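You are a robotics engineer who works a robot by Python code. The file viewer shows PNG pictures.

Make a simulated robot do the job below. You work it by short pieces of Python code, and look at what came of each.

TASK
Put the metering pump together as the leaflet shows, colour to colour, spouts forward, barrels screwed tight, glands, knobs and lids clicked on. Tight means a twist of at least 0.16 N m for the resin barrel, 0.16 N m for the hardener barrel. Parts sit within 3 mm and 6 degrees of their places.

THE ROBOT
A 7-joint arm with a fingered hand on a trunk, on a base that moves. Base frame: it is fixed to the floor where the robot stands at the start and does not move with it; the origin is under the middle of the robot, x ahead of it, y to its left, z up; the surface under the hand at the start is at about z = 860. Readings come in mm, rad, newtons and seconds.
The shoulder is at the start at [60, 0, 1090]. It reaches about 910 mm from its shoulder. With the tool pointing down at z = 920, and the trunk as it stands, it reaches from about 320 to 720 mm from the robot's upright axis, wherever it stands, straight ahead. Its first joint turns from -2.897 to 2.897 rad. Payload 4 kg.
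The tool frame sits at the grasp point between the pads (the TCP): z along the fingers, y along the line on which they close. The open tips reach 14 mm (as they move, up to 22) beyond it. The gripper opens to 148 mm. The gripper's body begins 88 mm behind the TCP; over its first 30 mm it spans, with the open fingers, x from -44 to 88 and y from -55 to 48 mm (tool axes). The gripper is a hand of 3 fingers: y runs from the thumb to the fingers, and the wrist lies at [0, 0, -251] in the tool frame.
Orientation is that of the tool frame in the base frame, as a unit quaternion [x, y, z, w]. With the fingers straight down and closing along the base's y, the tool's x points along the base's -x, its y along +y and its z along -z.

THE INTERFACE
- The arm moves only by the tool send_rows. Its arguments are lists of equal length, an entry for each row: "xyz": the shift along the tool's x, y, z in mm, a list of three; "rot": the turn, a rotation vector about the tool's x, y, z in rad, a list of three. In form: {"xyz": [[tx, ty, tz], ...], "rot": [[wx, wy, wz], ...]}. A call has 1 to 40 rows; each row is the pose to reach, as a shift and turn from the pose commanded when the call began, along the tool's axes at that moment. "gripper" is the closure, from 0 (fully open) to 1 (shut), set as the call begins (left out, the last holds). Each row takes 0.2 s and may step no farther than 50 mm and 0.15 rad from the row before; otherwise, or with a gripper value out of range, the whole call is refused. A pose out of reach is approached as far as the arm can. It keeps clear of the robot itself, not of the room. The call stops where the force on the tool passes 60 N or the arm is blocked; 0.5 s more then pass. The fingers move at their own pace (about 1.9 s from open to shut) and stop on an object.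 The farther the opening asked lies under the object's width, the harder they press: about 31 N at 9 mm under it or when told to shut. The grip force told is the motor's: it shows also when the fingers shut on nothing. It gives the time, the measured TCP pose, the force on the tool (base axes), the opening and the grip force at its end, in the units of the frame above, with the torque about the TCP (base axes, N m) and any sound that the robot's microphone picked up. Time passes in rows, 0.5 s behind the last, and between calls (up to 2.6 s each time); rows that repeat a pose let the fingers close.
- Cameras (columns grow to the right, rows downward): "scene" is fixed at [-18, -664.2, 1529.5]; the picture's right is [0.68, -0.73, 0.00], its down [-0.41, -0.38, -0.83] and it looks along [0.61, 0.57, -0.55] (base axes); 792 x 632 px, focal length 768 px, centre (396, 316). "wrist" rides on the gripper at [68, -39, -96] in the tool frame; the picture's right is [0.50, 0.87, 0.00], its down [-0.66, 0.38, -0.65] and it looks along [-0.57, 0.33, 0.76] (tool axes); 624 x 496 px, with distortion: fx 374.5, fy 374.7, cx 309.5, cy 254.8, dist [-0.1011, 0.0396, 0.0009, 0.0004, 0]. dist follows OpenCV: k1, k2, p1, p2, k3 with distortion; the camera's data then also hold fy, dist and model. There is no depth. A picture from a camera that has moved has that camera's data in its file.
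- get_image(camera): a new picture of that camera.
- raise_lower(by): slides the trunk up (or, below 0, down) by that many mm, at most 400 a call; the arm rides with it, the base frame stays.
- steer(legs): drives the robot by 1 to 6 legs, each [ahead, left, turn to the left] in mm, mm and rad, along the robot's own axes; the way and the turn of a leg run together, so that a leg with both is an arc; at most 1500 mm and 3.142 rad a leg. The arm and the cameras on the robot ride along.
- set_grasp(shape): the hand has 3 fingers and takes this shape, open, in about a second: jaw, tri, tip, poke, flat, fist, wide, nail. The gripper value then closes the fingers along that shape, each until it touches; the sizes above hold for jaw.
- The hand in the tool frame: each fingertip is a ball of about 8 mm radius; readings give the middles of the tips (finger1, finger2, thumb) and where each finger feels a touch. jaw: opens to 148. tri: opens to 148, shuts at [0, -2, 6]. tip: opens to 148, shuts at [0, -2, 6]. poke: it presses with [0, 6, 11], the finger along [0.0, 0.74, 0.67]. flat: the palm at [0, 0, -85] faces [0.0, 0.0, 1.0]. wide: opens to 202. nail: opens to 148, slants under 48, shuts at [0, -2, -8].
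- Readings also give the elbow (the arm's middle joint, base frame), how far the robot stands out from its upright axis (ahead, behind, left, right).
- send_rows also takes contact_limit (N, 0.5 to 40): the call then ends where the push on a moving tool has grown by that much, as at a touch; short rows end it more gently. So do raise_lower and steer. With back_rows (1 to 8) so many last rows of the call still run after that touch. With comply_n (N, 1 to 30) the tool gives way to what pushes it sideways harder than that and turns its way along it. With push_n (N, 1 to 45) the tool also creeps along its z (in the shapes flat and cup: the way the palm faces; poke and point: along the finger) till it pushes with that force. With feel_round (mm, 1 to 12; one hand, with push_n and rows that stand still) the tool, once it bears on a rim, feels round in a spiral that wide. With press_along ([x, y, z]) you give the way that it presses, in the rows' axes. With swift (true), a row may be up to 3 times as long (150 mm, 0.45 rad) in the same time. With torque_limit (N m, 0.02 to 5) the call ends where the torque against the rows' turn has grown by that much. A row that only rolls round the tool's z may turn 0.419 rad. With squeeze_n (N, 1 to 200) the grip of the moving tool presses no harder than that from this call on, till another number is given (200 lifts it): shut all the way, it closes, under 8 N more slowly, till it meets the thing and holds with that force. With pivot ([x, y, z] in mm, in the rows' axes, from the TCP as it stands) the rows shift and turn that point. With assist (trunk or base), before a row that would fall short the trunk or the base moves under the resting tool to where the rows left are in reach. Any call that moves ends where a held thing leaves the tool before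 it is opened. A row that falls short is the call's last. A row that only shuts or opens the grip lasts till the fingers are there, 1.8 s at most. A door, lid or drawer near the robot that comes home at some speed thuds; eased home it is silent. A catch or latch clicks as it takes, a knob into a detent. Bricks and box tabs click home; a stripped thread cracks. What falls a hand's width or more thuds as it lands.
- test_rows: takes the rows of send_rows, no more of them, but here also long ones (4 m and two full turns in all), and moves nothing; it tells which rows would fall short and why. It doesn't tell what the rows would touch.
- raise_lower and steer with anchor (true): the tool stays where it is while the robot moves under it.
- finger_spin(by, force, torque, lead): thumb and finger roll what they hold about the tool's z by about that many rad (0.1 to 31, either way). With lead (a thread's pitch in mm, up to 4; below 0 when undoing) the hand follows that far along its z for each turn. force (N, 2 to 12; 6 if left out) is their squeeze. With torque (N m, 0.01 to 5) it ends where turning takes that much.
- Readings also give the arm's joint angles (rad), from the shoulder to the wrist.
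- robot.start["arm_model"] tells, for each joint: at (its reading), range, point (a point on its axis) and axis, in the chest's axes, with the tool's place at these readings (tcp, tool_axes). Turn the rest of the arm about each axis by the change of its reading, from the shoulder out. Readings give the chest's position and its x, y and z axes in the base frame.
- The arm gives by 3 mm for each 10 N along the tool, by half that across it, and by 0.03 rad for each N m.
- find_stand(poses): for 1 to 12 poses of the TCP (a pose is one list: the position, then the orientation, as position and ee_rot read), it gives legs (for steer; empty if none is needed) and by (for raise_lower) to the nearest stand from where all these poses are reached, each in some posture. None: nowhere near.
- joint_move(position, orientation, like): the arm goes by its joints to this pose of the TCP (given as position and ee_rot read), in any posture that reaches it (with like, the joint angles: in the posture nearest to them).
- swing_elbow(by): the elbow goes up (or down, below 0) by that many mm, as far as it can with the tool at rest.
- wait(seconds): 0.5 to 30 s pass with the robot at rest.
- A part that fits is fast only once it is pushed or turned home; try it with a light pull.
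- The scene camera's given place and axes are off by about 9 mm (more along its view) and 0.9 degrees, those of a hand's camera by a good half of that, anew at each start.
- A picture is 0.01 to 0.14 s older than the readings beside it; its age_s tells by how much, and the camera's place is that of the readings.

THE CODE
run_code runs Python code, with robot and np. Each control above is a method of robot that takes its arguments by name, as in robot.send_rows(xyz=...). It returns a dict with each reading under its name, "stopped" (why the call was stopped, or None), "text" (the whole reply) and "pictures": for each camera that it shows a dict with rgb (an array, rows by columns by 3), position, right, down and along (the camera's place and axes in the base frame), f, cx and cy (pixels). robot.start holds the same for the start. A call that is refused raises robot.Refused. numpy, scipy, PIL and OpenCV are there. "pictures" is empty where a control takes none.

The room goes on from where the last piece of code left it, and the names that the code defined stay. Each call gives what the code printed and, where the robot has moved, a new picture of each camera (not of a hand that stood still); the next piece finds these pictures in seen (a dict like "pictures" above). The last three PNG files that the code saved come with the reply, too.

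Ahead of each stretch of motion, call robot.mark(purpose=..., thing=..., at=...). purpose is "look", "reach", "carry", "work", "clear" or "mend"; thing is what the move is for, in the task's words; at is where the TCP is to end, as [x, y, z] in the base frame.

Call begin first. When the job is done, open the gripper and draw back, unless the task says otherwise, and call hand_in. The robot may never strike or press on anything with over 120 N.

Request:
begin()

```text
The code runs in /workdir/runs/start0.
time_s: 0.0
position: [359.9, -157.5, 1162.9]
ee_rot: [0.0, 1.0, 0.001, 0.001]
ft_force: [-0.5, 1.0, 0.3]
torque: [0.04, 0.02, 0.0]
finger_gap: 147.8
finger_force: 0.1
shape: jaw
fingertips: [[71.2, 40.9, 6.0], [-70.7, 40.7, 6.4], [0.1, -82.1, 5.8]]
joint angles: [-1.084, -0.379, -1.229, 1.792, -0.356, 1.487, -1.66]
elbow: [38.4, -114.1, 1406.2]
trunk travel left (down, up): [-525.0, 65.0]
robot x, y, heading: [-0.9, -2.7, 0.0]
stands out: [443.0, 285.0, 303.0, 261.0]
chest position: [0.4, -0.6, 1090.2]
chest axes: [[1.0, 0.0, 0.0], [0.0, 1.0, 0.0], [0.0, 0.0, 1.0]]
at 0 s; pictures: scene, wrist
```

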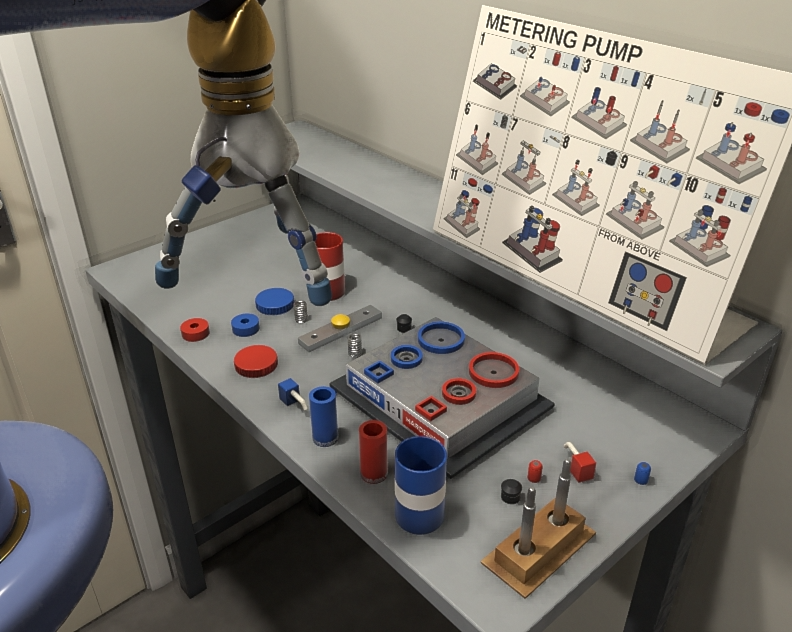

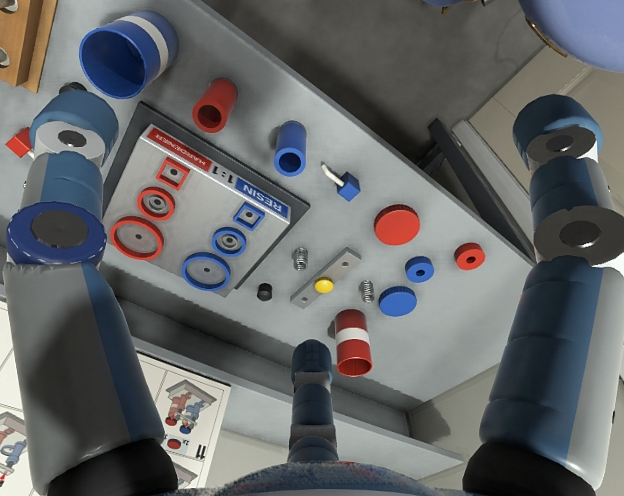

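```python
from PIL import Image
import cv2, json
print(robot.start.keys())
for k,v in robot.start.items():
    if k not in ('pictures','text'): print(k, v)
P0=robot.start['pictures']
for c in P0:
    print(c,{k:(v if k!='rgb' else v.shape) for k,v in P0[c].items()})
def crop(img,box,scale,name):
    im=Image.fromarray(img).crop(box)
    im=im.resize((int(im.width*scale),int(im.height*scale)),Image.LANCZOS)
    im.save(name)
sc=P0['scene']['rgb']
crop(sc,(430,0,792,200),4,'a.png')
crop(sc,(430,140,792,370),4,'b.png')
crop(sc,(150,220,680,610),2.5,'c.png')
```

```text
dict_keys(['stopped', 'text', 'time_s', 'position', 'ee_rot', 'ft_force', 'torque', 'finger_gap', 'finger_force', 'shape', 'fingertips', 'joint angles', 'elbow', 'trunk travel left (down, up)', 'robot x, y, heading', 'stands out', 'chest position', 'chest axes', 'pictures', 'arm_model'])
stopped None
time_s 0.0
position [359.9, -157.5, 1162.9]
ee_rot [0.0, 1.0, 0.001, 0.001]
ft_force [-0.5, 1.0, 0.3]
torque [0.04, 0.02, 0.0]
finger_gap 147.8
finger_force 0.1
shape jaw
fingertips [[71.2, 40.9, 6.0], [-70.7, 40.7, 6.4], [0.1, -82.1, 5.8]]
joint angles [-1.084, -0.379, -1.229, 1.792, -0.356, 1.487, -1.66]
elbow [38.4, -114.1, 1406.2]
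trunk travel left (down, up) [-525.0, 65.0]
robot x, y, heading [-0.9, -2.7, 0.0]
stands out [443.0, 285.0, 303.0, 261.0]
chest position [0.4, -0.6, 1090.2]
chest axes [[1.0, 0.0, 0.0], [0.0, 1.0, 0.0], [0.0, 0.0, 1.0]]
arm_model {'at': [-1.08385, -0.37839, -1.22854, 1.79333, -0.35692, 1.4865, -1.66051], 'range': [[-2.86234, 2.86234], [-1.46608, 2.05949], [-2.56563, 2.56563], [0.03491, 2.56563], [-2.86234, 2.86234], [-2.00713, 2.00713], [-3.00197, 3.00197]], 'point': [[60.0, 0.0, -161.7], [60.0, 0.0, 0.2], [42.5, -33.0, 94.0], [37.5, -116.0, 317.5], [142.0, -138.1, 342.9], [360.2, -157.7, 324.4], [360.2, -157.7, 254.4]], 'axis': [[0.0, 0.0, -1.0], [-0.8837, 0.468, 0.0], [-0.1729, -0.3266, 0.9292], [0.113, 0.9306, 0.3481], [0.9925, -0.0891, -0.084], [0.0894, 0.996, 0.0], [0.0002, -0.0001, -1.0]], 'slides': [False, False, False, False, False, False, False], 'tcp': [360.3, -157.7, 73.7], 'tool_axes': [[-1.0, -0.0001, -0.0002], [-0.0001, 1.0, -0.0001], [0.0002, -0.0001, -1.0]]}
scene {'position': array([ -18. , -664.2, 1529.5]), 'right': array([ 0.6808, -0.7325,  0.    ]), 'down': array([-0.405 , -0.3764, -0.8332]), 'along': array([ 0.6103,  0.5673, -0.5529]), 'f': 768.4, 'cx': 396.0, 'cy': 316.0, 'age_s': 0.061, 'rgb': (632, 792, 3)}
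wrist {'position': array([ 291.8, -197.1, 1260.1]), 'right': array([-5.003e-01,  8.659e-01, -5.000e-04]), 'down': array([0.6549, 0.3787, 0.654 ]), 'along': array([ 0.5664,  0.3269, -0.7565]), 'f': 374.5, 'cx': 309.5, 'cy': 254.8, 'fy': 374.7, 'dist': array([-0.1011,  0.0396,  0.0009,  0.0004,  0.    ]), 'model': 'radial', 'age_s': 0.037, 'rgb': (496, 624, 3)}
at 0 s; pictures: a.png, b.png, c.png
```

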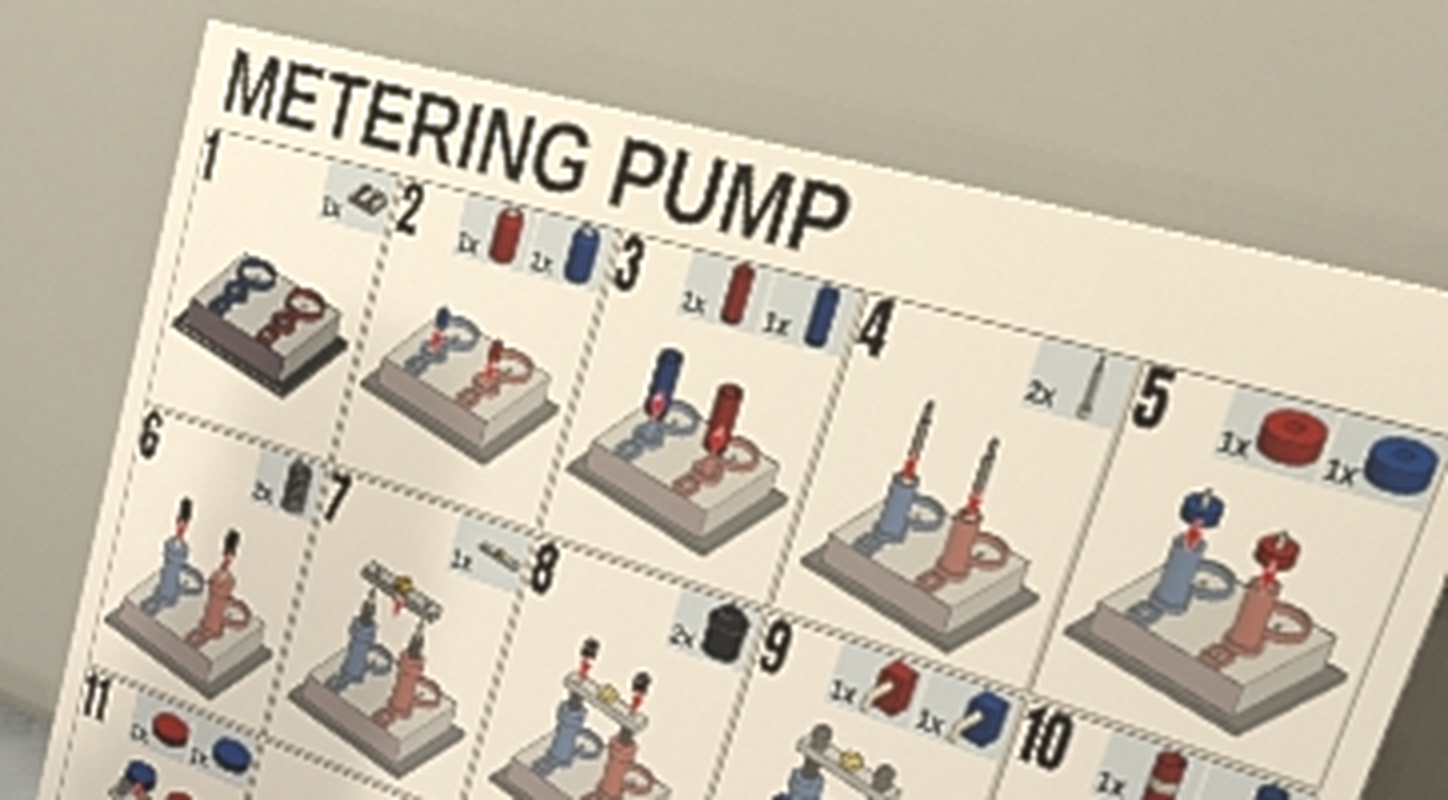

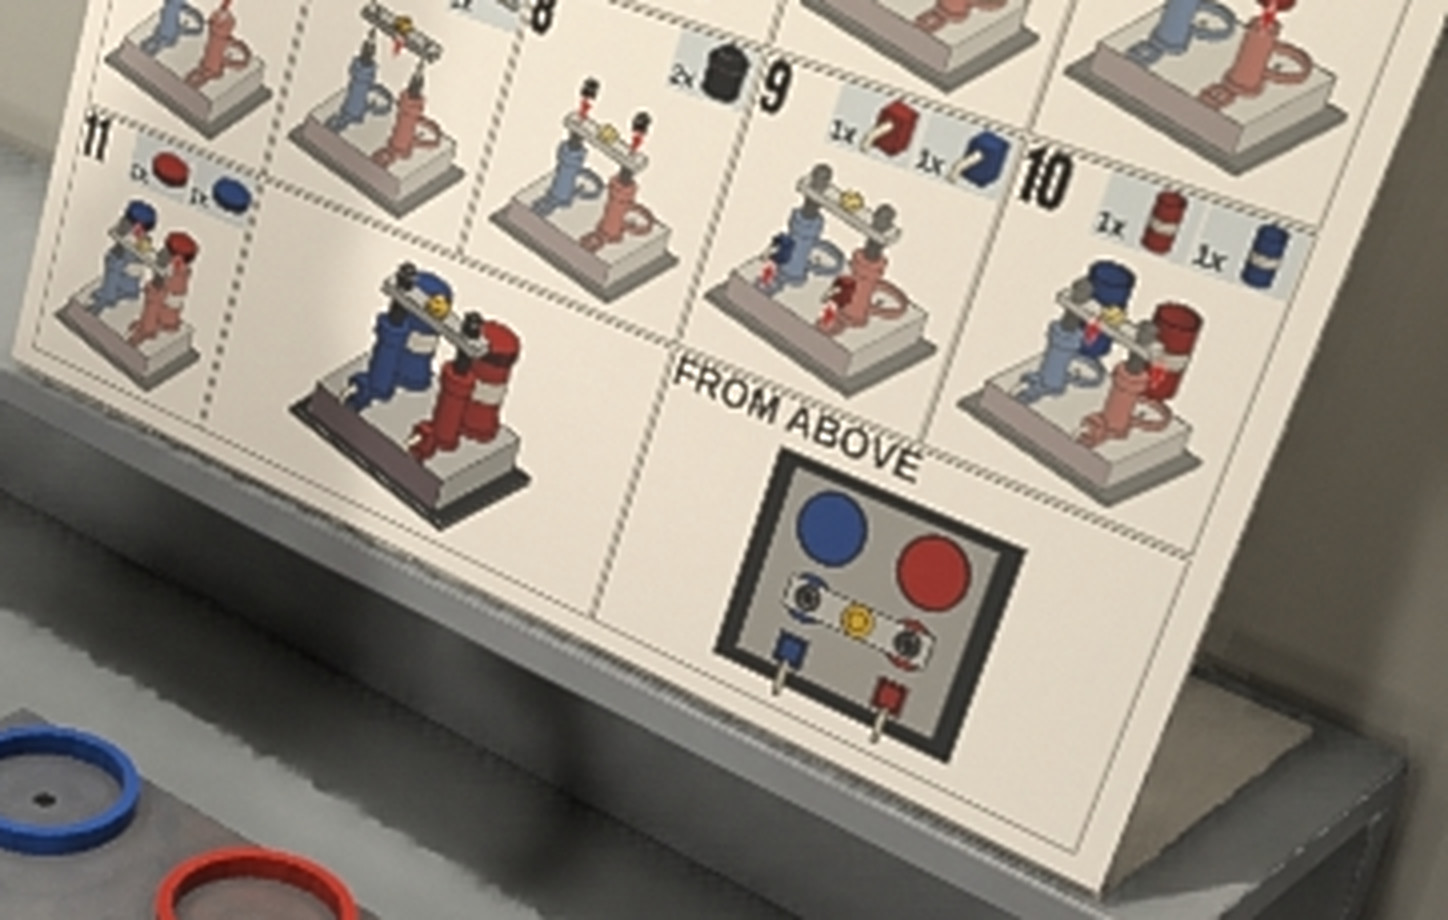

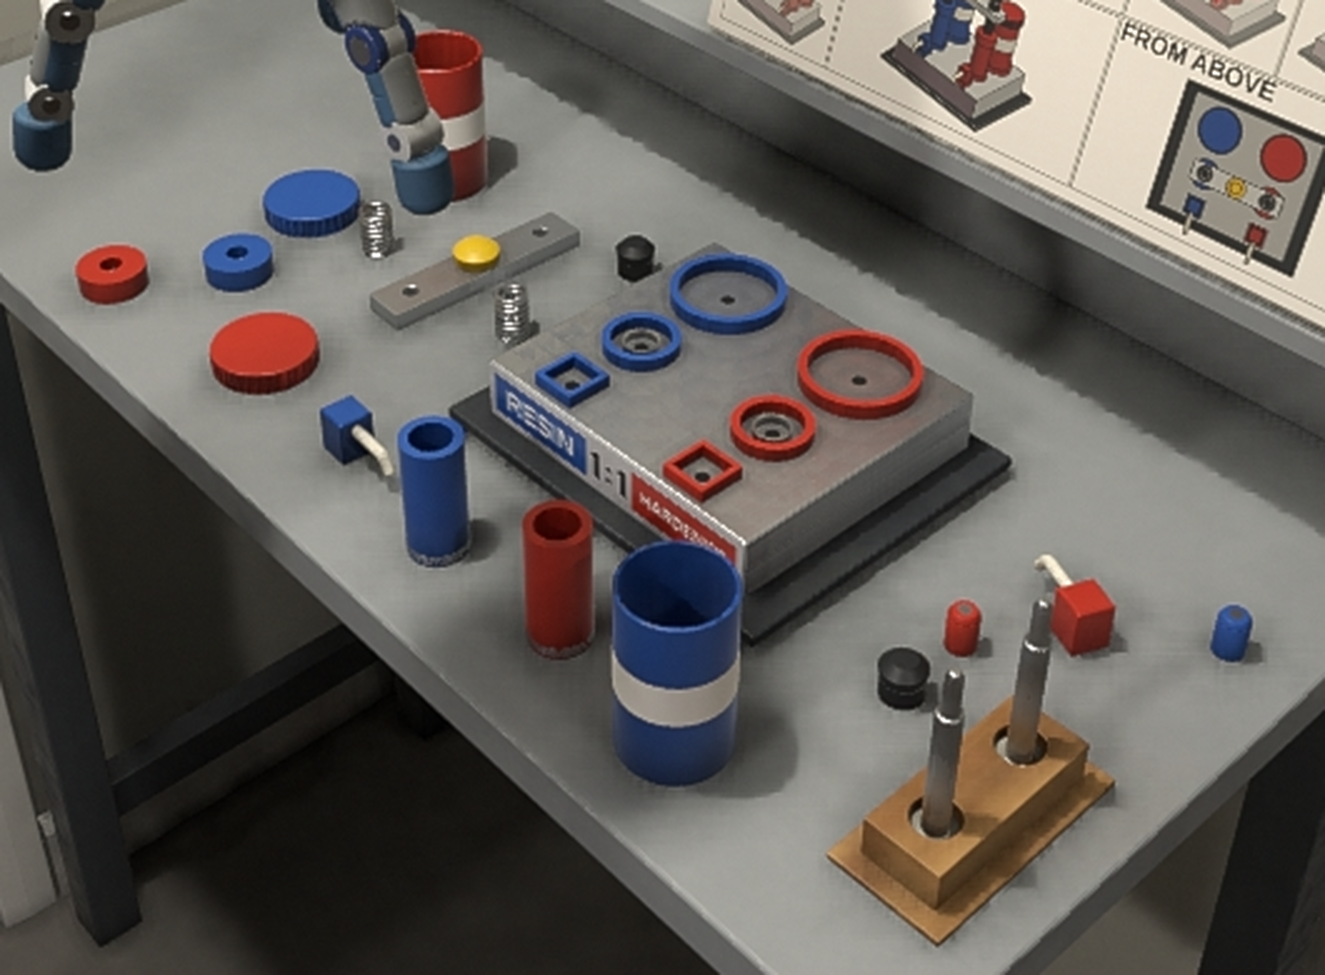

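```python
import time
from scipy.spatial.transform import Rotation as Rot
from scipy.optimize import least_squares
def grab(cam,n=4):
    ims=[];p=None
    for i in range(n):
        r=robot.get_image(camera=cam)
        p=r['pictures'][cam]; ims.append(p['rgb'].astype(float))
    q=dict(p); q['rgb']=np.clip(np.mean(ims,0)+.5,0,255).astype(np.uint8); q['std']=np.std(ims,0).mean()
    return q
r=robot.get_image(camera='scene'); print(r['text']); print(r.keys())
S0=grab('scene',6); W0=grab('wrist',6)
print(S0['std'],W0['std'])
crop(W0['rgb'],(0,0,312,320),4,'a.png')
crop(W0['rgb'],(220,110,520,400),4,'b.png')
crop(S0['rgb'],(470,420,680,610),6,'c.png')
```

```text
taken
dict_keys(['stopped', 'text', 'taken', 'pictures'])
0.6858811991845376 4.194878354701359
at 0 s; pictures: a.png, b.png, c.png
```

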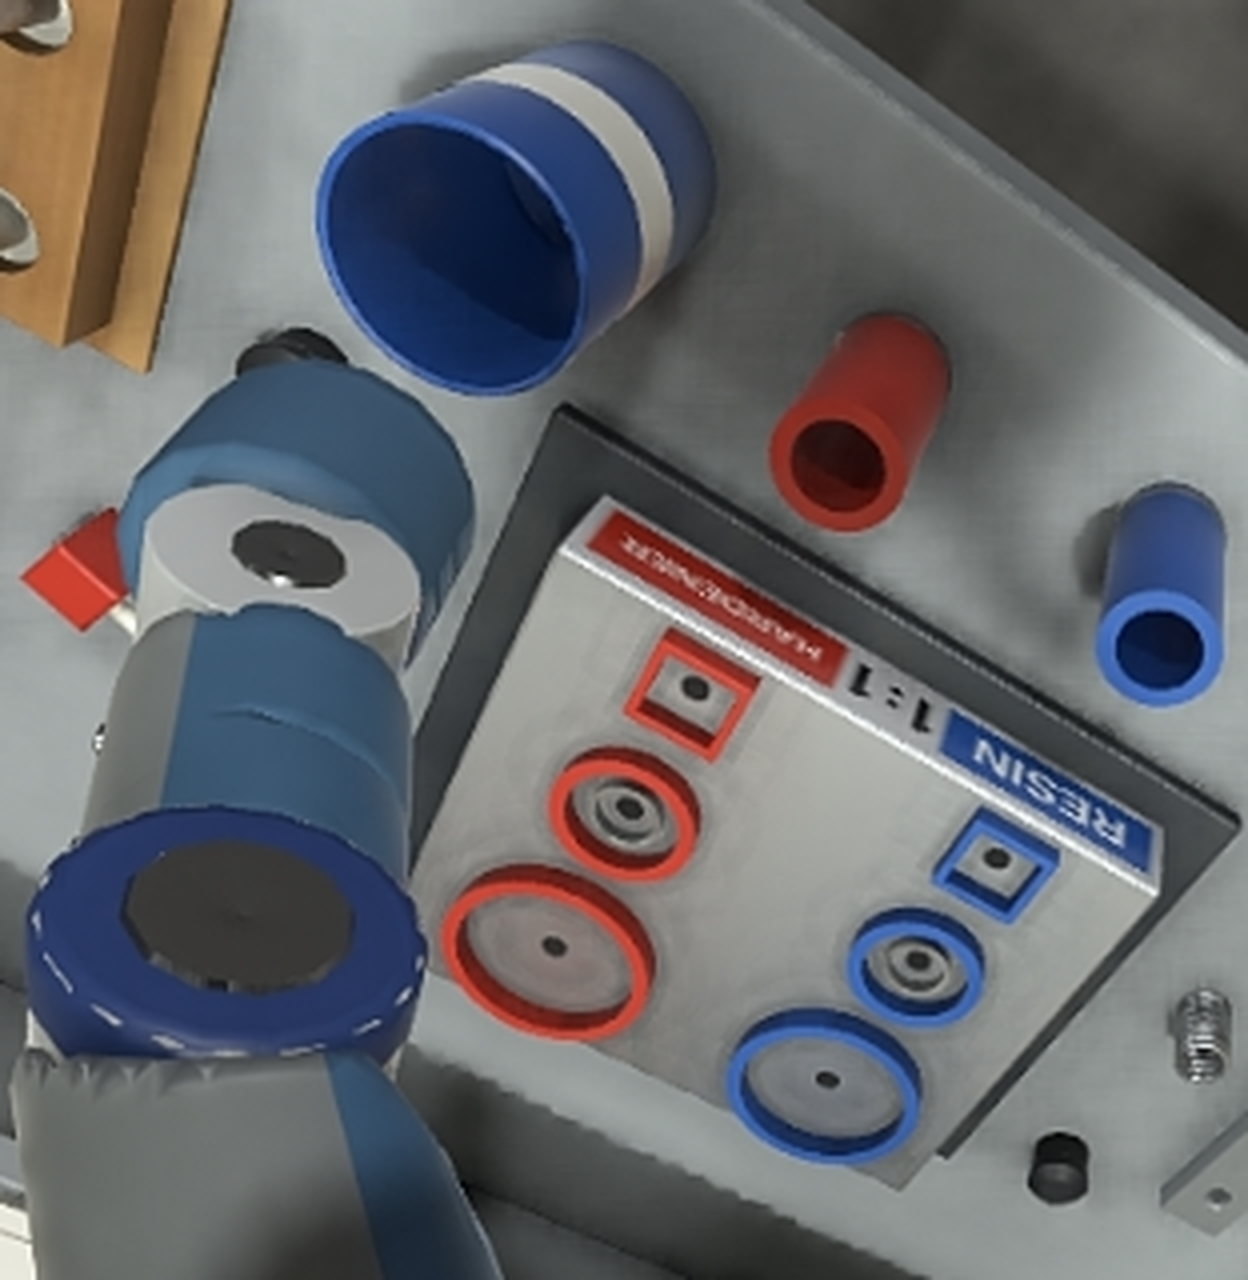

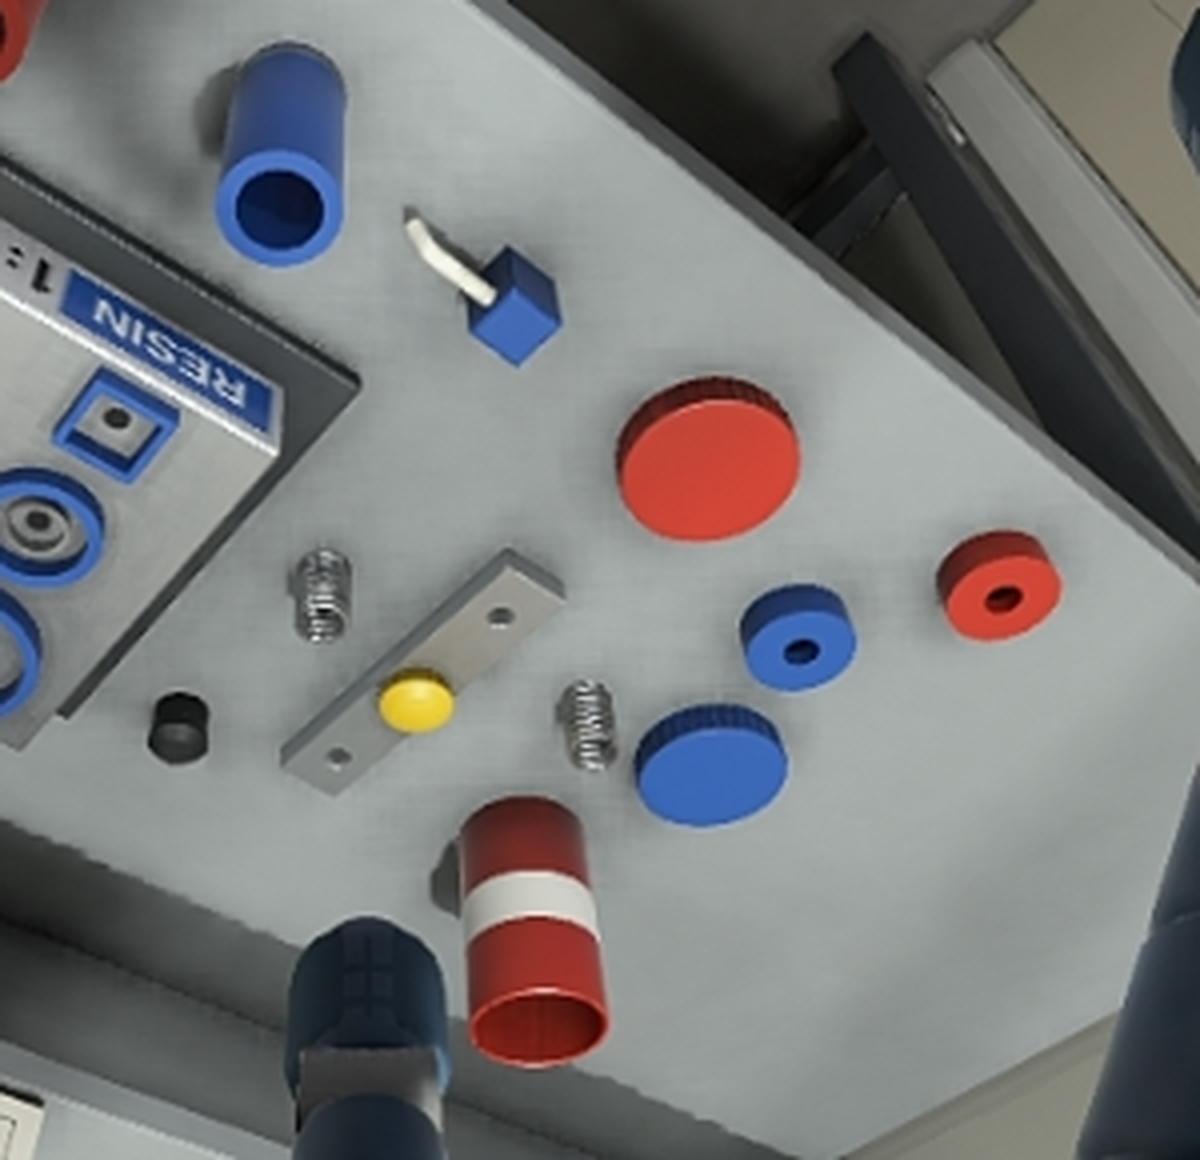

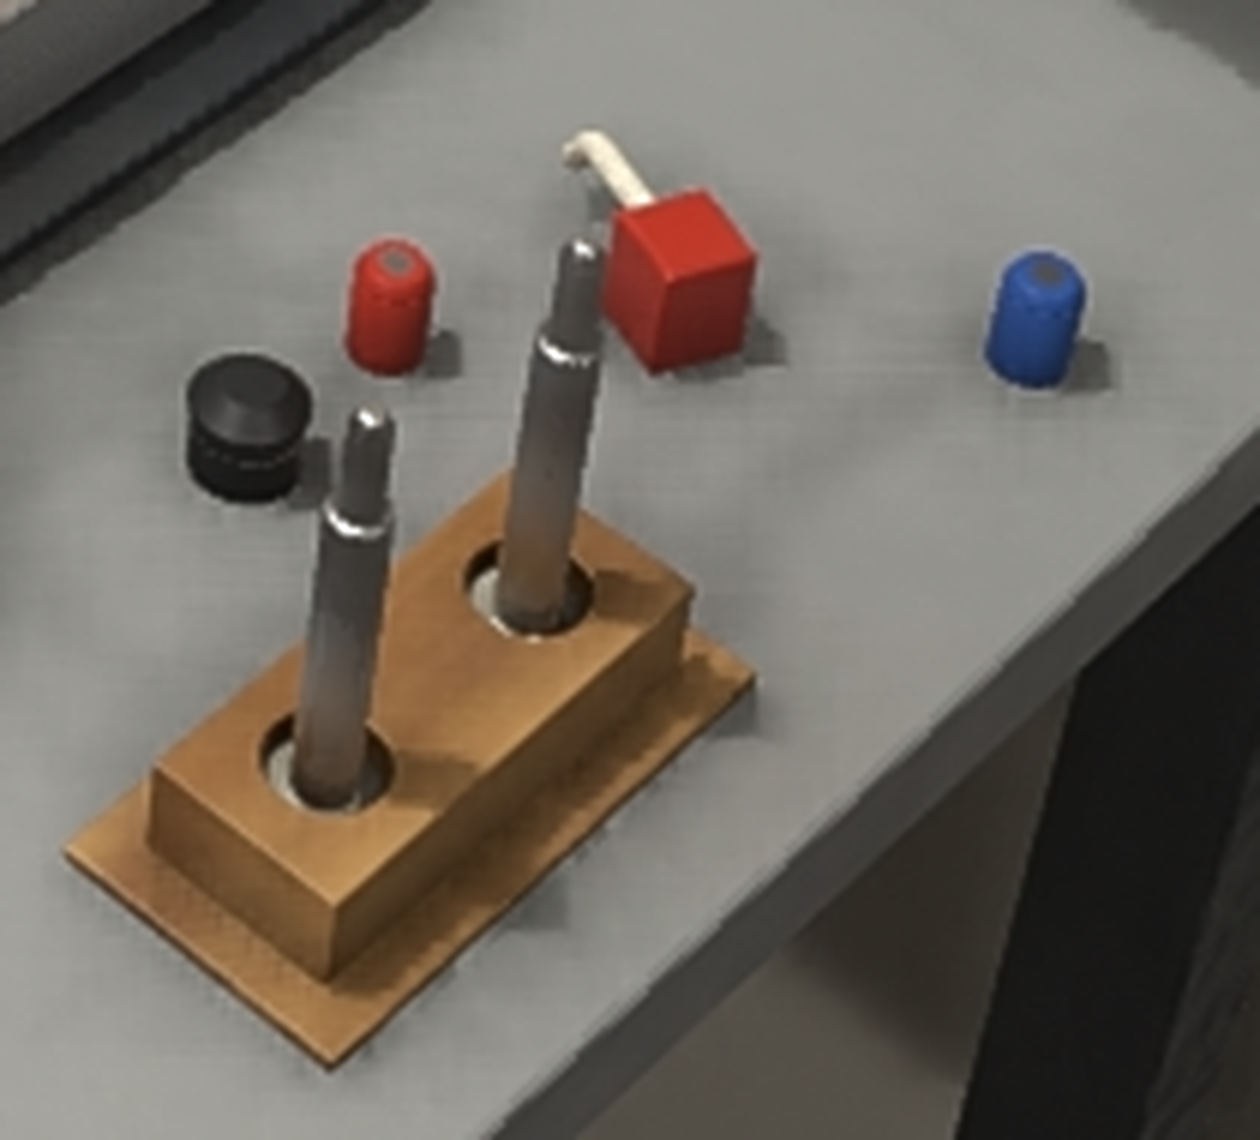

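```python
lib = r'''
import numpy as np, cv2
from PIL import Image, ImageDraw
from scipy.spatial.transform import Rotation as Rot
from scipy.optimize import least_squares
from scipy import ndimage as ndi
A=np.array
class Cam:
    def __init__(s,p,R,fx,fy,cx,cy,dist=None):
        s.p=A(p,float); s.R=A(R,float); s.fx,s.fy,s.cx,s.cy=fx,fy,cx,cy; s.d=dist
    def proj(s,X):
        X=np.atleast_2d(A(X,float)); c=(X-s.p)@s.R
        x=c[:,0]/c[:,2]; y=c[:,1]/c[:,2]
        if s.d is not None:
            k1,k2,p1,p2,k3=s.d; r2=x*x+y*y; g=1+k1*r2+k2*r2*r2+k3*r2**3
            x,y=x*g+2*p1*x*y+p2*(r2+2*x*x), y*g+p1*(r2+2*y*y)+2*p2*x*y
        return np.stack([s.fx*x+s.cx,s.fy*y+s.cy],1)
    def ray(s,uv):
        uv=np.atleast_2d(A(uv,float)); xd=(uv[:,0]-s.cx)/s.fx; yd=(uv[:,1]-s.cy)/s.fy
        x,y=xd.copy(),yd.copy()
        if s.d is not None:
            k1,k2,p1,p2,k3=s.d
            for i in range(20):
                r2=x*x+y*y; g=1+k1*r2+k2*r2*r2+k3*r2**3
                x,y=(xd-2*p1*x*y-p2*(r2+2*x*x))/g,(yd-p1*(r2+2*y*y)-2*p2*x*y)/g
        d=np.stack([x,y,np.ones_like(x)],1)@s.R.T
        return d/np.linalg.norm(d,axis=1)[:,None]
    def onz(s,uv,z):
        d=s.ray(uv); t=(z-s.p[2])/d[:,2]; return s.p+d*t[:,None]
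def orth(M):
    u,_,v=np.linalg.svd(M); return u@v
def rawcam(p):
    R=orth(np.stack([p['right'],p['down'],p['along']],1))
    return Cam(p['position'],R,p['f'],p.get('fy',p['f']),p['cx'],p['cy'],p.get('dist'))
def corr(c,e):
    return Cam(c.p+c.R@A(e[:3]),c.R@Rot.from_rotvec(A(e[3:6])*1e-3).as_matrix(),c.fx,c.fy,c.cx,c.cy,c.d)
def tri(obs):
    M=np.zeros((3,3));b=np.zeros(3)
    for c,uv in obs:
        d=c.ray(uv)[0];Q=np.eye(3)-np.outer(d,d);M+=Q;b+=Q@c.p
    X=np.linalg.solve(M,b)
    return X,[float(np.linalg.norm(np.cross(c.ray(uv)[0],X-c.p))) for c,uv in obs]
'''
open('lib.py','w').write(lib); exec(lib)
np.set_printoptions(precision=2,suppress=True,linewidth=160)
cs=rawcam(S0); cw=rawcam(W0)
def fa(u,v): return (u/4,v/4)
def fb(u,v): return (220+u/4,110+v/4)
def fc(u,v): return (150+u/2.5,220+v/2.5)
def fd(u,v): return (470+u/6,420+v/6)
pairs={'rsq':(fa(696,688),fc(702,477)),'rbar':(fa(631,809),fc(772,431)),'rtank':(fa(554,946),fc(859,380)),
'bsq':(fa(997,858),fc(572,385)),'bbar':(fa(918,960),fc(642,346)),'btank':(fa(827,1080),fc(727,299)),
'Bbarrel_top':(fa(1160,648),fc(431,438)),'Rbarrel_top':(fa(838,464),fc(557,523)),'Btank_top':(fa(450,252),fc(677,584)),
'Rlid':(fb(709,470),fc(264,344)),'Blid':(fb(711,774),fc(311,195)),'Bgland':(fb(801,651),fc(238,253)),'Rgland':(fb(1003,598),fc(111,264)),
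'yh1':(fb(501,616),fc(410,290)),'yh2':(fb(339,757),fc(540,232)),'knob1':(fb(179,738),fc(635,247)),'Bspout':(fb(516,321),fc(346,413)),
'plate1':(fa(565,404),fc(750,643)),'plate2':(fa(1240,820),fc(450,408)),'Rtanktop':(fb(539,1027),fc(443,52))}
for k,(w,s) in pairs.items():
    print(k,*tri([(cw,w),(cs,s)]))
for k,uv in dict(rvalve=fd(388,350),bvalve=fd(1030,358),knob2=fd(243,460),rsp=fd(655,373),stand=fd(330,1070)).items(): print(k,cs.onz(uv,860))
```

```text
rsq [ 510.15 -225.58  938.9 ] [3.3262684681064854, 3.3262684681063255]
rbar [ 554.29 -230.27  940.34] [5.469894928008245, 5.469894928008222]
rtank [ 613.42 -237.38  939.3 ] [7.05655647077003, 7.056556470770024]
bsq [ 509.91 -142.77  950.7 ] [2.066978484345113, 2.0669784843451464]
bbar [ 553.41 -147.67  950.81] [4.322826048413682, 4.3228260484137335]
btank [ 611.76 -153.32  949.7 ] [6.2373426208020195, 6.2373426208020435]
Bbarrel_top [ 427.15 -136.98  966.79] [1.5515154877286208, 1.5515154877285098]
Rbarrel_top [ 429.03 -213.16  958.75] [0.6404991666787607, 0.6404991666790576]
Btank_top [ 419.93 -289.14  976.47] [2.4671287370028567, 2.467128737002903]
Rlid [445.94   5.95 939.12] [5.998585531601144, 5.99858553160095]
Blid [504.97  38.69 988.09] [2.5907448035024228, 2.590744803502486]
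Bgland [468.77  51.68 963.76] [6.645413147416617, 6.64541314741651]
Rgland [434.56 113.51 942.11] [11.506806771595912, 11.506806771595969]
yh1 [516.8  -20.19 947.45] [0.6702420684287034, 0.6702420684288471]
yh2 [602.95 -26.79 941.23] [4.063726400461203, 4.0637264004612845]
knob1 [630.08 -71.65 935.54] [6.729841630370421, 6.7298416303704265]
Bspout [437.17 -64.72 936.86] [3.4177822870656054, 3.417782287065542]
plate1 [ 479.38 -282.46  893.54] [2.9347434267232635, 2.934743426723192]
plate2 [481.94 -86.49 924.22] [0.3704029659446767, 0.37040296594472144]
Rtanktop [ 586.01   28.02 1036.04] [7.867925707484819, 7.867925707484649]
rvalve [[ 576.8  -337.63  860.  ]]
bvalve [[ 661.87 -432.36  860.  ]]
knob2 [[ 533.22 -333.73  860.  ]]
rsp [[ 607.58 -379.93  860.  ]]
stand [[ 430.74 -425.72  860.  ]]
at 0 s; pictures: none, as the robot has not moved
```

```python
for k,z in dict(rsq=900,rbar=900,rtank=900,bsq=900,bbar=900,btank=900,plate1=864,plate2=864,Rlid=872,Blid=872,Bgland=875,Rgland=875,yh1=868,yh2=868).items():
    w,s=pairs[k]; print(k,cw.onz(w,z)[0],cs.onz(s,z)[0], cw.onz(w,z)[0]-cs.onz(s,z)[0])
R0=Rot.from_quat(robot.start['ee_rot']).as_matrix(); p0=A(robot.start['position'])
tips=A(robot.start['fingertips'])@R0.T+p0
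print(cs.proj(tips),cw.proj(tips))
print((cw.p-p0)@R0, R0.T@cw.R)
def show(img,box,scale,name,pts=None,lines=None):
    im=Image.fromarray(img).crop(box); im=im.resize((int(im.width*scale),int(im.height*scale)),Image.BICUBIC)
    d=ImageDraw.Draw(im)
    if pts is not None:
        for u,v in np.atleast_2d(pts):
            x=(u-box[0])*scale;y=(v-box[1])*scale; d.line([x-4,y,x+4,y],fill=(0,255,0)); d.line([x,y-4,x,y+4],fill=(0,255,0))
    for L in (lines or []):
        d.line([((u-box[0])*scale,(v-box[1])*scale) for u,v in L],fill=(255,255,0))
    im.save(name); return im
show(S0['rgb'],(130,60,370,330),5,'a.png',cs.proj(tips))
show(W0['rgb'],(0,0,624,496),2,'b.png',cw.proj(tips))
```

```text
rsq [ 532.22 -228.01  900.  ] [ 549.55 -196.03  900.  ] [-17.32 -31.98   0.  ]
rbar [ 579.63 -233.04  900.  ] [ 601.53 -198.84  900.  ] [-21.89 -34.2    0.  ]
rtank [ 641.82 -240.88  900.  ] [ 666.52 -205.84  900.  ] [-24.69 -35.03   0.  ]
bsq [ 542.8 -133.5  900. ] [559.06 -96.59 900.  ] [-16.25 -36.91   0.  ]
bbar [ 589.96 -139.14  900.  ] [ 610.08 -100.58  900.  ] [-20.11 -38.56   0.  ]
btank [ 652.8  -146.33  900.  ] [ 675.77 -105.97  900.  ] [-22.97 -40.36   0.  ]
plate1 [ 491.09 -288.08  864.  ] [ 506.19 -264.71  864.  ] [-15.09 -23.37   0.  ]
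plate2 [516.49 -66.76 864.  ] [531.2  -29.02 864.  ] [-14.71 -37.74   0.  ]
Rlid [484.98  45.61 872.  ] [492.15  84.24 872.  ] [ -7.17 -38.63   0.  ]
Blid [600.28 139.38 872.  ] [613.21 188.82 872.  ] [-12.93 -49.45   0.  ]
Bgland [530.17 123.36 875.  ] [537.39 165.99 875.  ] [ -7.22 -42.63   0.  ]
Rgland [474.69 168.76 875.  ] [477.7  212.72 875.  ] [ -3.01 -43.96   0.  ]
yh1 [574.95  24.72 868.  ] [588.84  67.58 868.  ] [-13.9  -42.86   0.  ]
yh2 [667.57  11.33 868.  ] [686.82  55.09 868.  ] [-19.25 -43.76   0.  ]
[[186.08 294.35]
 [303.12 241.02]
 [334.98 313.27]] [[557.18 119.31]
 [309.8  363.89]
 [ 64.05 119.55]]
[ 67.91 -39.41 -97.42] [[ 0.5  -0.66 -0.56]
 [ 0.87  0.38  0.33]
 [ 0.   -0.65  0.76]]
at 0 s; pictures: a.png, b.png
```

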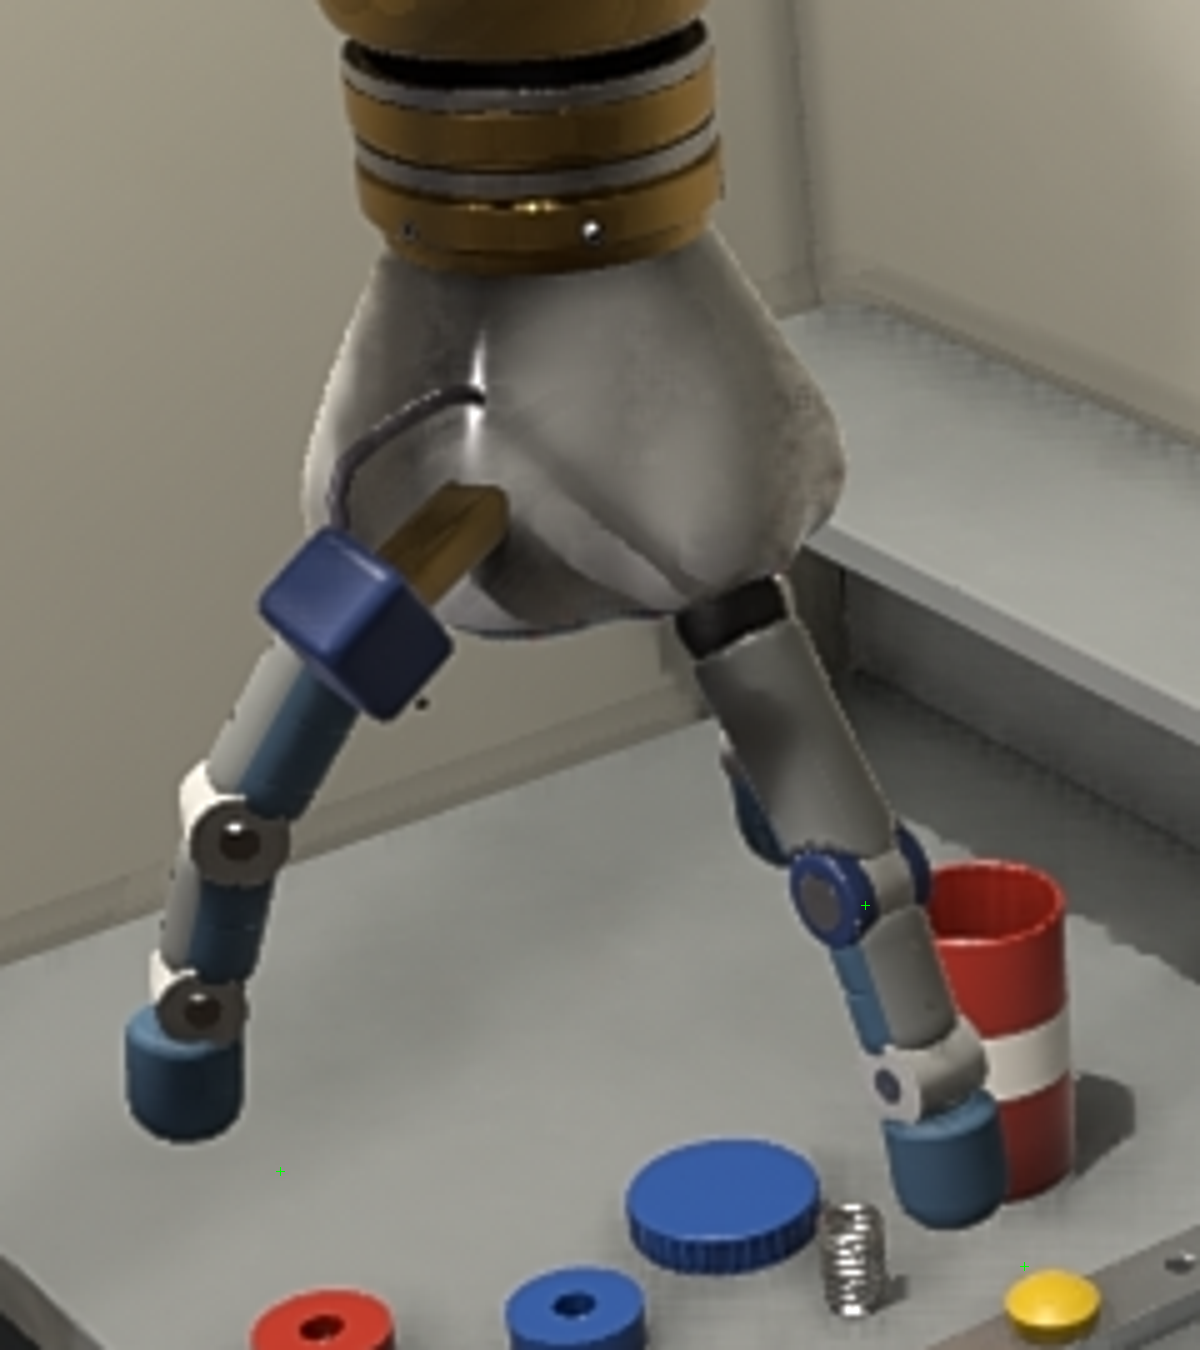

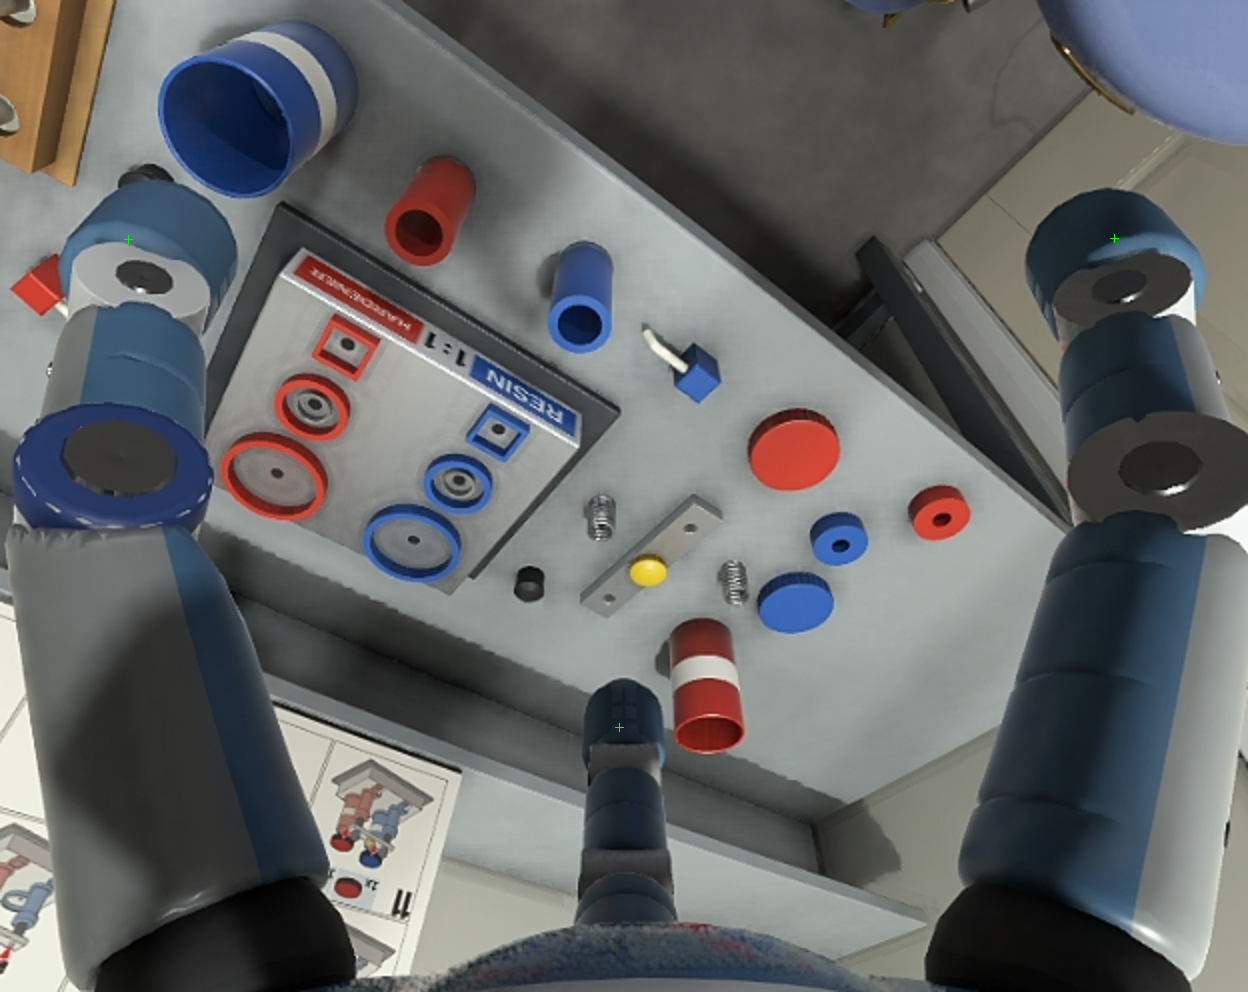

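```python
names=list(pairs)
def res(x):
    c1=corr(cs,x[:6]); c2=corr(cw,x[6:12]); X=x[12:].reshape(-1,3); r=[]
    D=dict(zip(names,X))
    for k in names:
        s=1.0 if k in('knob1','Bspout','Rlid','Blid','Rtanktop','Btank_top') else .4
        r+=list((c2.proj(D[k])[0]-pairs[k][0])/s)+list((c1.proj(D[k])[0]-pairs[k][1])/s)
    r+=list(x[:3]/8)+list(x[3:6]/15)+list(x[6:9]/3)+list(x[9:12]/7)
    r+=list((c1.proj(tips[[0,2]])-[[166.8,279],[319.2,297]]).ravel()/1.5)
    r+=list((c2.proj(tips)-[[558,125],[311,362],[73,125]]).ravel()/5)
    for a,b in [('rsq','bsq'),('rsq','rtank'),('rsq','btank'),('rbar','bbar'),('plate1','plate2'),('yh1','yh2'),('Rlid','Blid'),('Bgland','Rgland'),('Bbarrel_top','Rbarrel_top'),('Btank_top','Rtanktop')]:
        r.append((D[a][2]-D[b][2])/.3)
    r.append((D['plate1'][2]-865)/4)
    return A(r)
X0=np.concatenate([cw.onz(pairs[k][0],890)[0] for k in names])
sol=least_squares(res,np.r_[np.zeros(12),X0],loss='soft_l1')
print(sol.x[:12],sol.cost)
for k,X in zip(names,sol.x[12:].reshape(-1,3)): print(k,X)
es=sol.x[:6].copy(); ew=sol.x[6:12].copy(); c1=corr(cs,es)
for k,(uv,z) in dict(rvalve=(fd(396,260),885),rvalveb=(fd(388,345),860),bvalve=(fd(1046,272),885),bvalveb=(fd(1030,357),860),knob2=(fd(243,460),860),rsp=(fd(655,373),860),stand=(fd(330,1070),860),p1=(fd(328,765),885),p2=(fd(528,590),885)).items(): print(k,c1.onz(uv,z))
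```

```text
[  1.04   5.14  10.17 -16.1   16.86  12.84  -1.14  -0.28  -2.62  -4.87  -1.7   -6.52] 13.100787559987365
rsq [ 532.91 -229.74  904.55]
rbar [ 580.71 -234.59  905.04]
rtank [ 643.25 -242.35  904.54]
bsq [ 543.02 -135.51  904.56]
bbar [ 590.34 -141.12  905.02]
btank [ 653.31 -147.81  904.55]
Bbarrel_top [ 449.52 -131.07  926.84]
Rbarrel_top [ 445.51 -216.82  926.91]
Btank_top [ 430.77 -298.65  953.18]
Rlid [488.33  47.1  868.97]
Blid [605.39 143.04 868.97]
Bgland [537.37 130.66 866.47]
Rgland [480.02 177.11 866.48]
yh1 [579.32  26.13 866.29]
yh2 [673.47  12.48 866.25]
knob1 [691.25 -47.93 872.18]
Bspout [467.66 -45.12 882.87]
plate1 [ 494.62 -291.    864.48]
plate2 [519.59 -67.63 864.54]
Rtanktop [683.04 103.13 953.16]
rvalve [[ 560.51 -362.79  885.  ]]
rvalveb [[ 562.87 -362.43  860.  ]]
bvalve [[ 639.59 -456.51  885.  ]]
bvalveb [[ 642.43 -456.66  860.  ]]
knob2 [[ 520.01 -358.25  860.  ]]
rsp [[ 590.78 -404.78  860.  ]]
stand [[ 420.12 -444.68  860.  ]]
p1 [[ 453.19 -419.33  885.  ]]
p2 [[ 508.17 -424.37  885.  ]]
at 0 s; pictures: none, as the robot has not moved
```

```python
print('table edge',c1.onz([(88,270),(300,463),(485,630),(746,437),(290,193)],860))
print('shelf/leaflet', c1.onz([(722,383),(780,330),(435,232),(708,362)],960))
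def Rdown(yaw):
    # yaw (deg) about base z from the start orientation
    return Rot.from_euler('z',yaw,degrees=True).as_matrix()@np.diag([-1.,1,-1])
def pose(p,yaw): return [float(v) for v in p]+[float(v) for v in Rot.from_matrix(Rdown(yaw)).as_quat()]
PP=[[642,-457,875],[683,103,940],[431,-299,940],[450,-131,915],[480,177,870],[691,-48,875],[590,-141,1080],[453,-419,1020],[653,-148,1100],[642,-457,960]]
for yaw in (0,-60,-90):
    r=robot.find_stand(poses=[pose(p,yaw) for p in PP]); print(yaw,r['text'])
```

```text
table edge [[ 464.17  450.75  860.  ]
 [ 397.72 -141.57  860.  ]
 [ 365.82 -435.73  860.  ]
 [ 792.87 -519.64  860.  ]
 [ 884.75  420.45  860.  ]]
shelf/leaflet [[ 740.6  -486.61  960.  ]
 [ 890.5  -498.86  960.  ]
 [ 803.56  -12.57  960.  ]
 [ 767.69 -458.54  960.  ]]
0 legs: [[150.0, -75.0, 0.0]]
by: 0.0
-60 legs: [[150.0, -75.0, 0.0]]
by: 0.0
-90 legs: [[150.0, -75.0, 0.0]]
by: 0.0
at 0 s; pictures: scene, wrist
```

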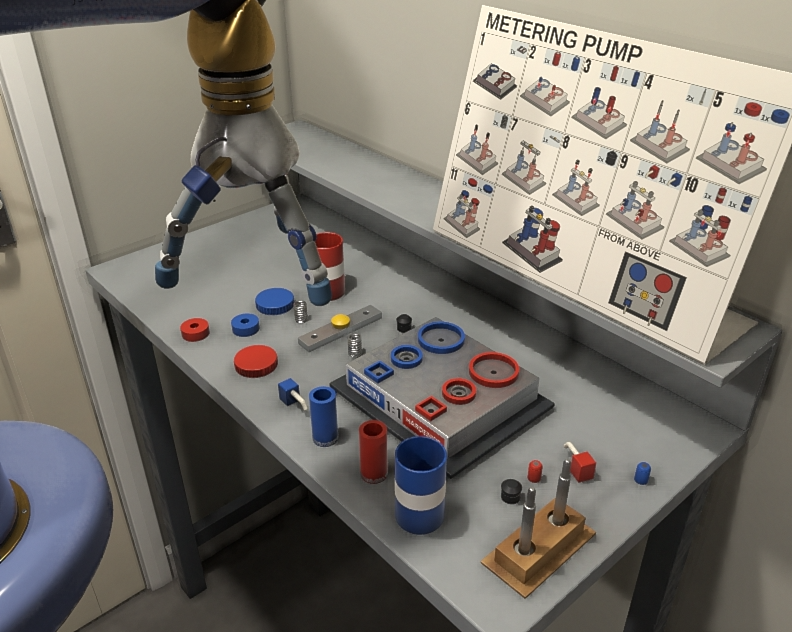

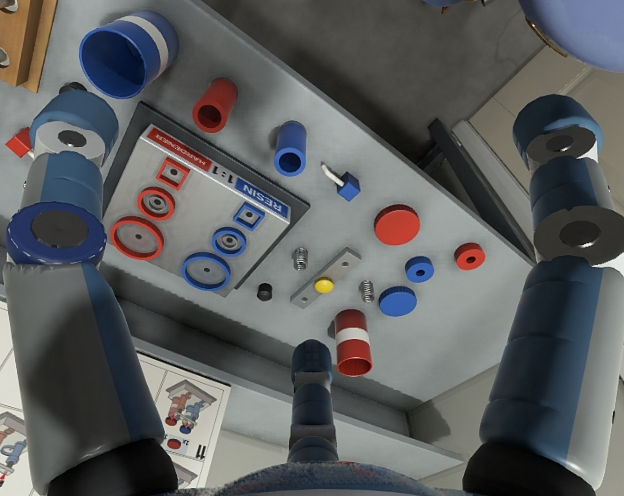

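```python
ol=[(0,421),(50,427),(90,452),(111,495),(100,550),(60,605),(30,630)]
for z in (300,500,700,800,850,900,950):
    q=c1.onz(ol,z); print(z,np.hypot(q[:,0],q[:,1]), q[:,0].max())
c2=corr(cw,ew)
for z in (300,500,700,800,850,900,950):
    q=c2.onz([(520,3),(535,35),(570,62),(620,72)],z); print(z,np.hypot(q[:,0],q[:,1]))
print('floor',c1.onz([(190,595),(170,630),(240,630)],0), c2.onz([(430,3),(480,3),(400,3),(350,3)],0))
print(c1.proj([[300,0,0],[300,0,300],[300,260,300],[0,0,300]]), c2.proj([[300,0,0],[300,0,300],[300,260,300],[250,0,300],[400,0,0]]))
crop(W0['rgb'],(380,0,624,130),5,'a.png')
```

```text
300 [997.25 929.   815.81 674.21 531.6  420.85 386.34] 458.377943559827
500 [733.33 681.92 594.08 482.12 364.04 263.32 226.8 ] 381.0499255485816
700 [473.69 442.44 385.06 310.41 226.44 143.45 102.57] 303.7219075373363
800 [348.47 330.77 293.97 246.1  190.95 135.39 106.78] 265.0578985317136
850 [288.77 279.83 256.16 225.26 188.43 150.8  131.06] 245.7258940289023
900 [233.05 235.05 227.08 215.15 197.11 175.61 162.82] 226.39388952609093
950 [184.9  200.6  210.37 217.29 215.64 206.46 198.49] 207.06188502327961
300 [283.52 367.13 477.6  588.75]
500 [229.95 289.9  365.91 441.43]
700 [211.15 242.43 278.91 313.82]
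800 [218.28 235.99 253.05 266.58]
850 [225.78 237.78 246.43 250.1 ]
900 [235.61 242.86 244.55 239.78]
950 [247.48 251.03 247.51 236.44]
floor [[483.71 414.54   0.  ]
 [401.44 373.73   0.  ]
 [503.38 259.11   0.  ]] [[230.65 161.55   0.  ]
 [153.55 286.19   0.  ]
 [276.28  87.     0.  ]
 [351.1  -37.23   0.  ]]
[[242.14 788.87]
 [220.94 700.86]
 [131.5  607.24]
 [ 46.06 859.72]] [[370.79  -6.85]
 [387.57   6.83]
 [472.17  70.53]
 [401.62 -15.66]
 [351.25  26.21]]
at 0 s; pictures: a.png
```

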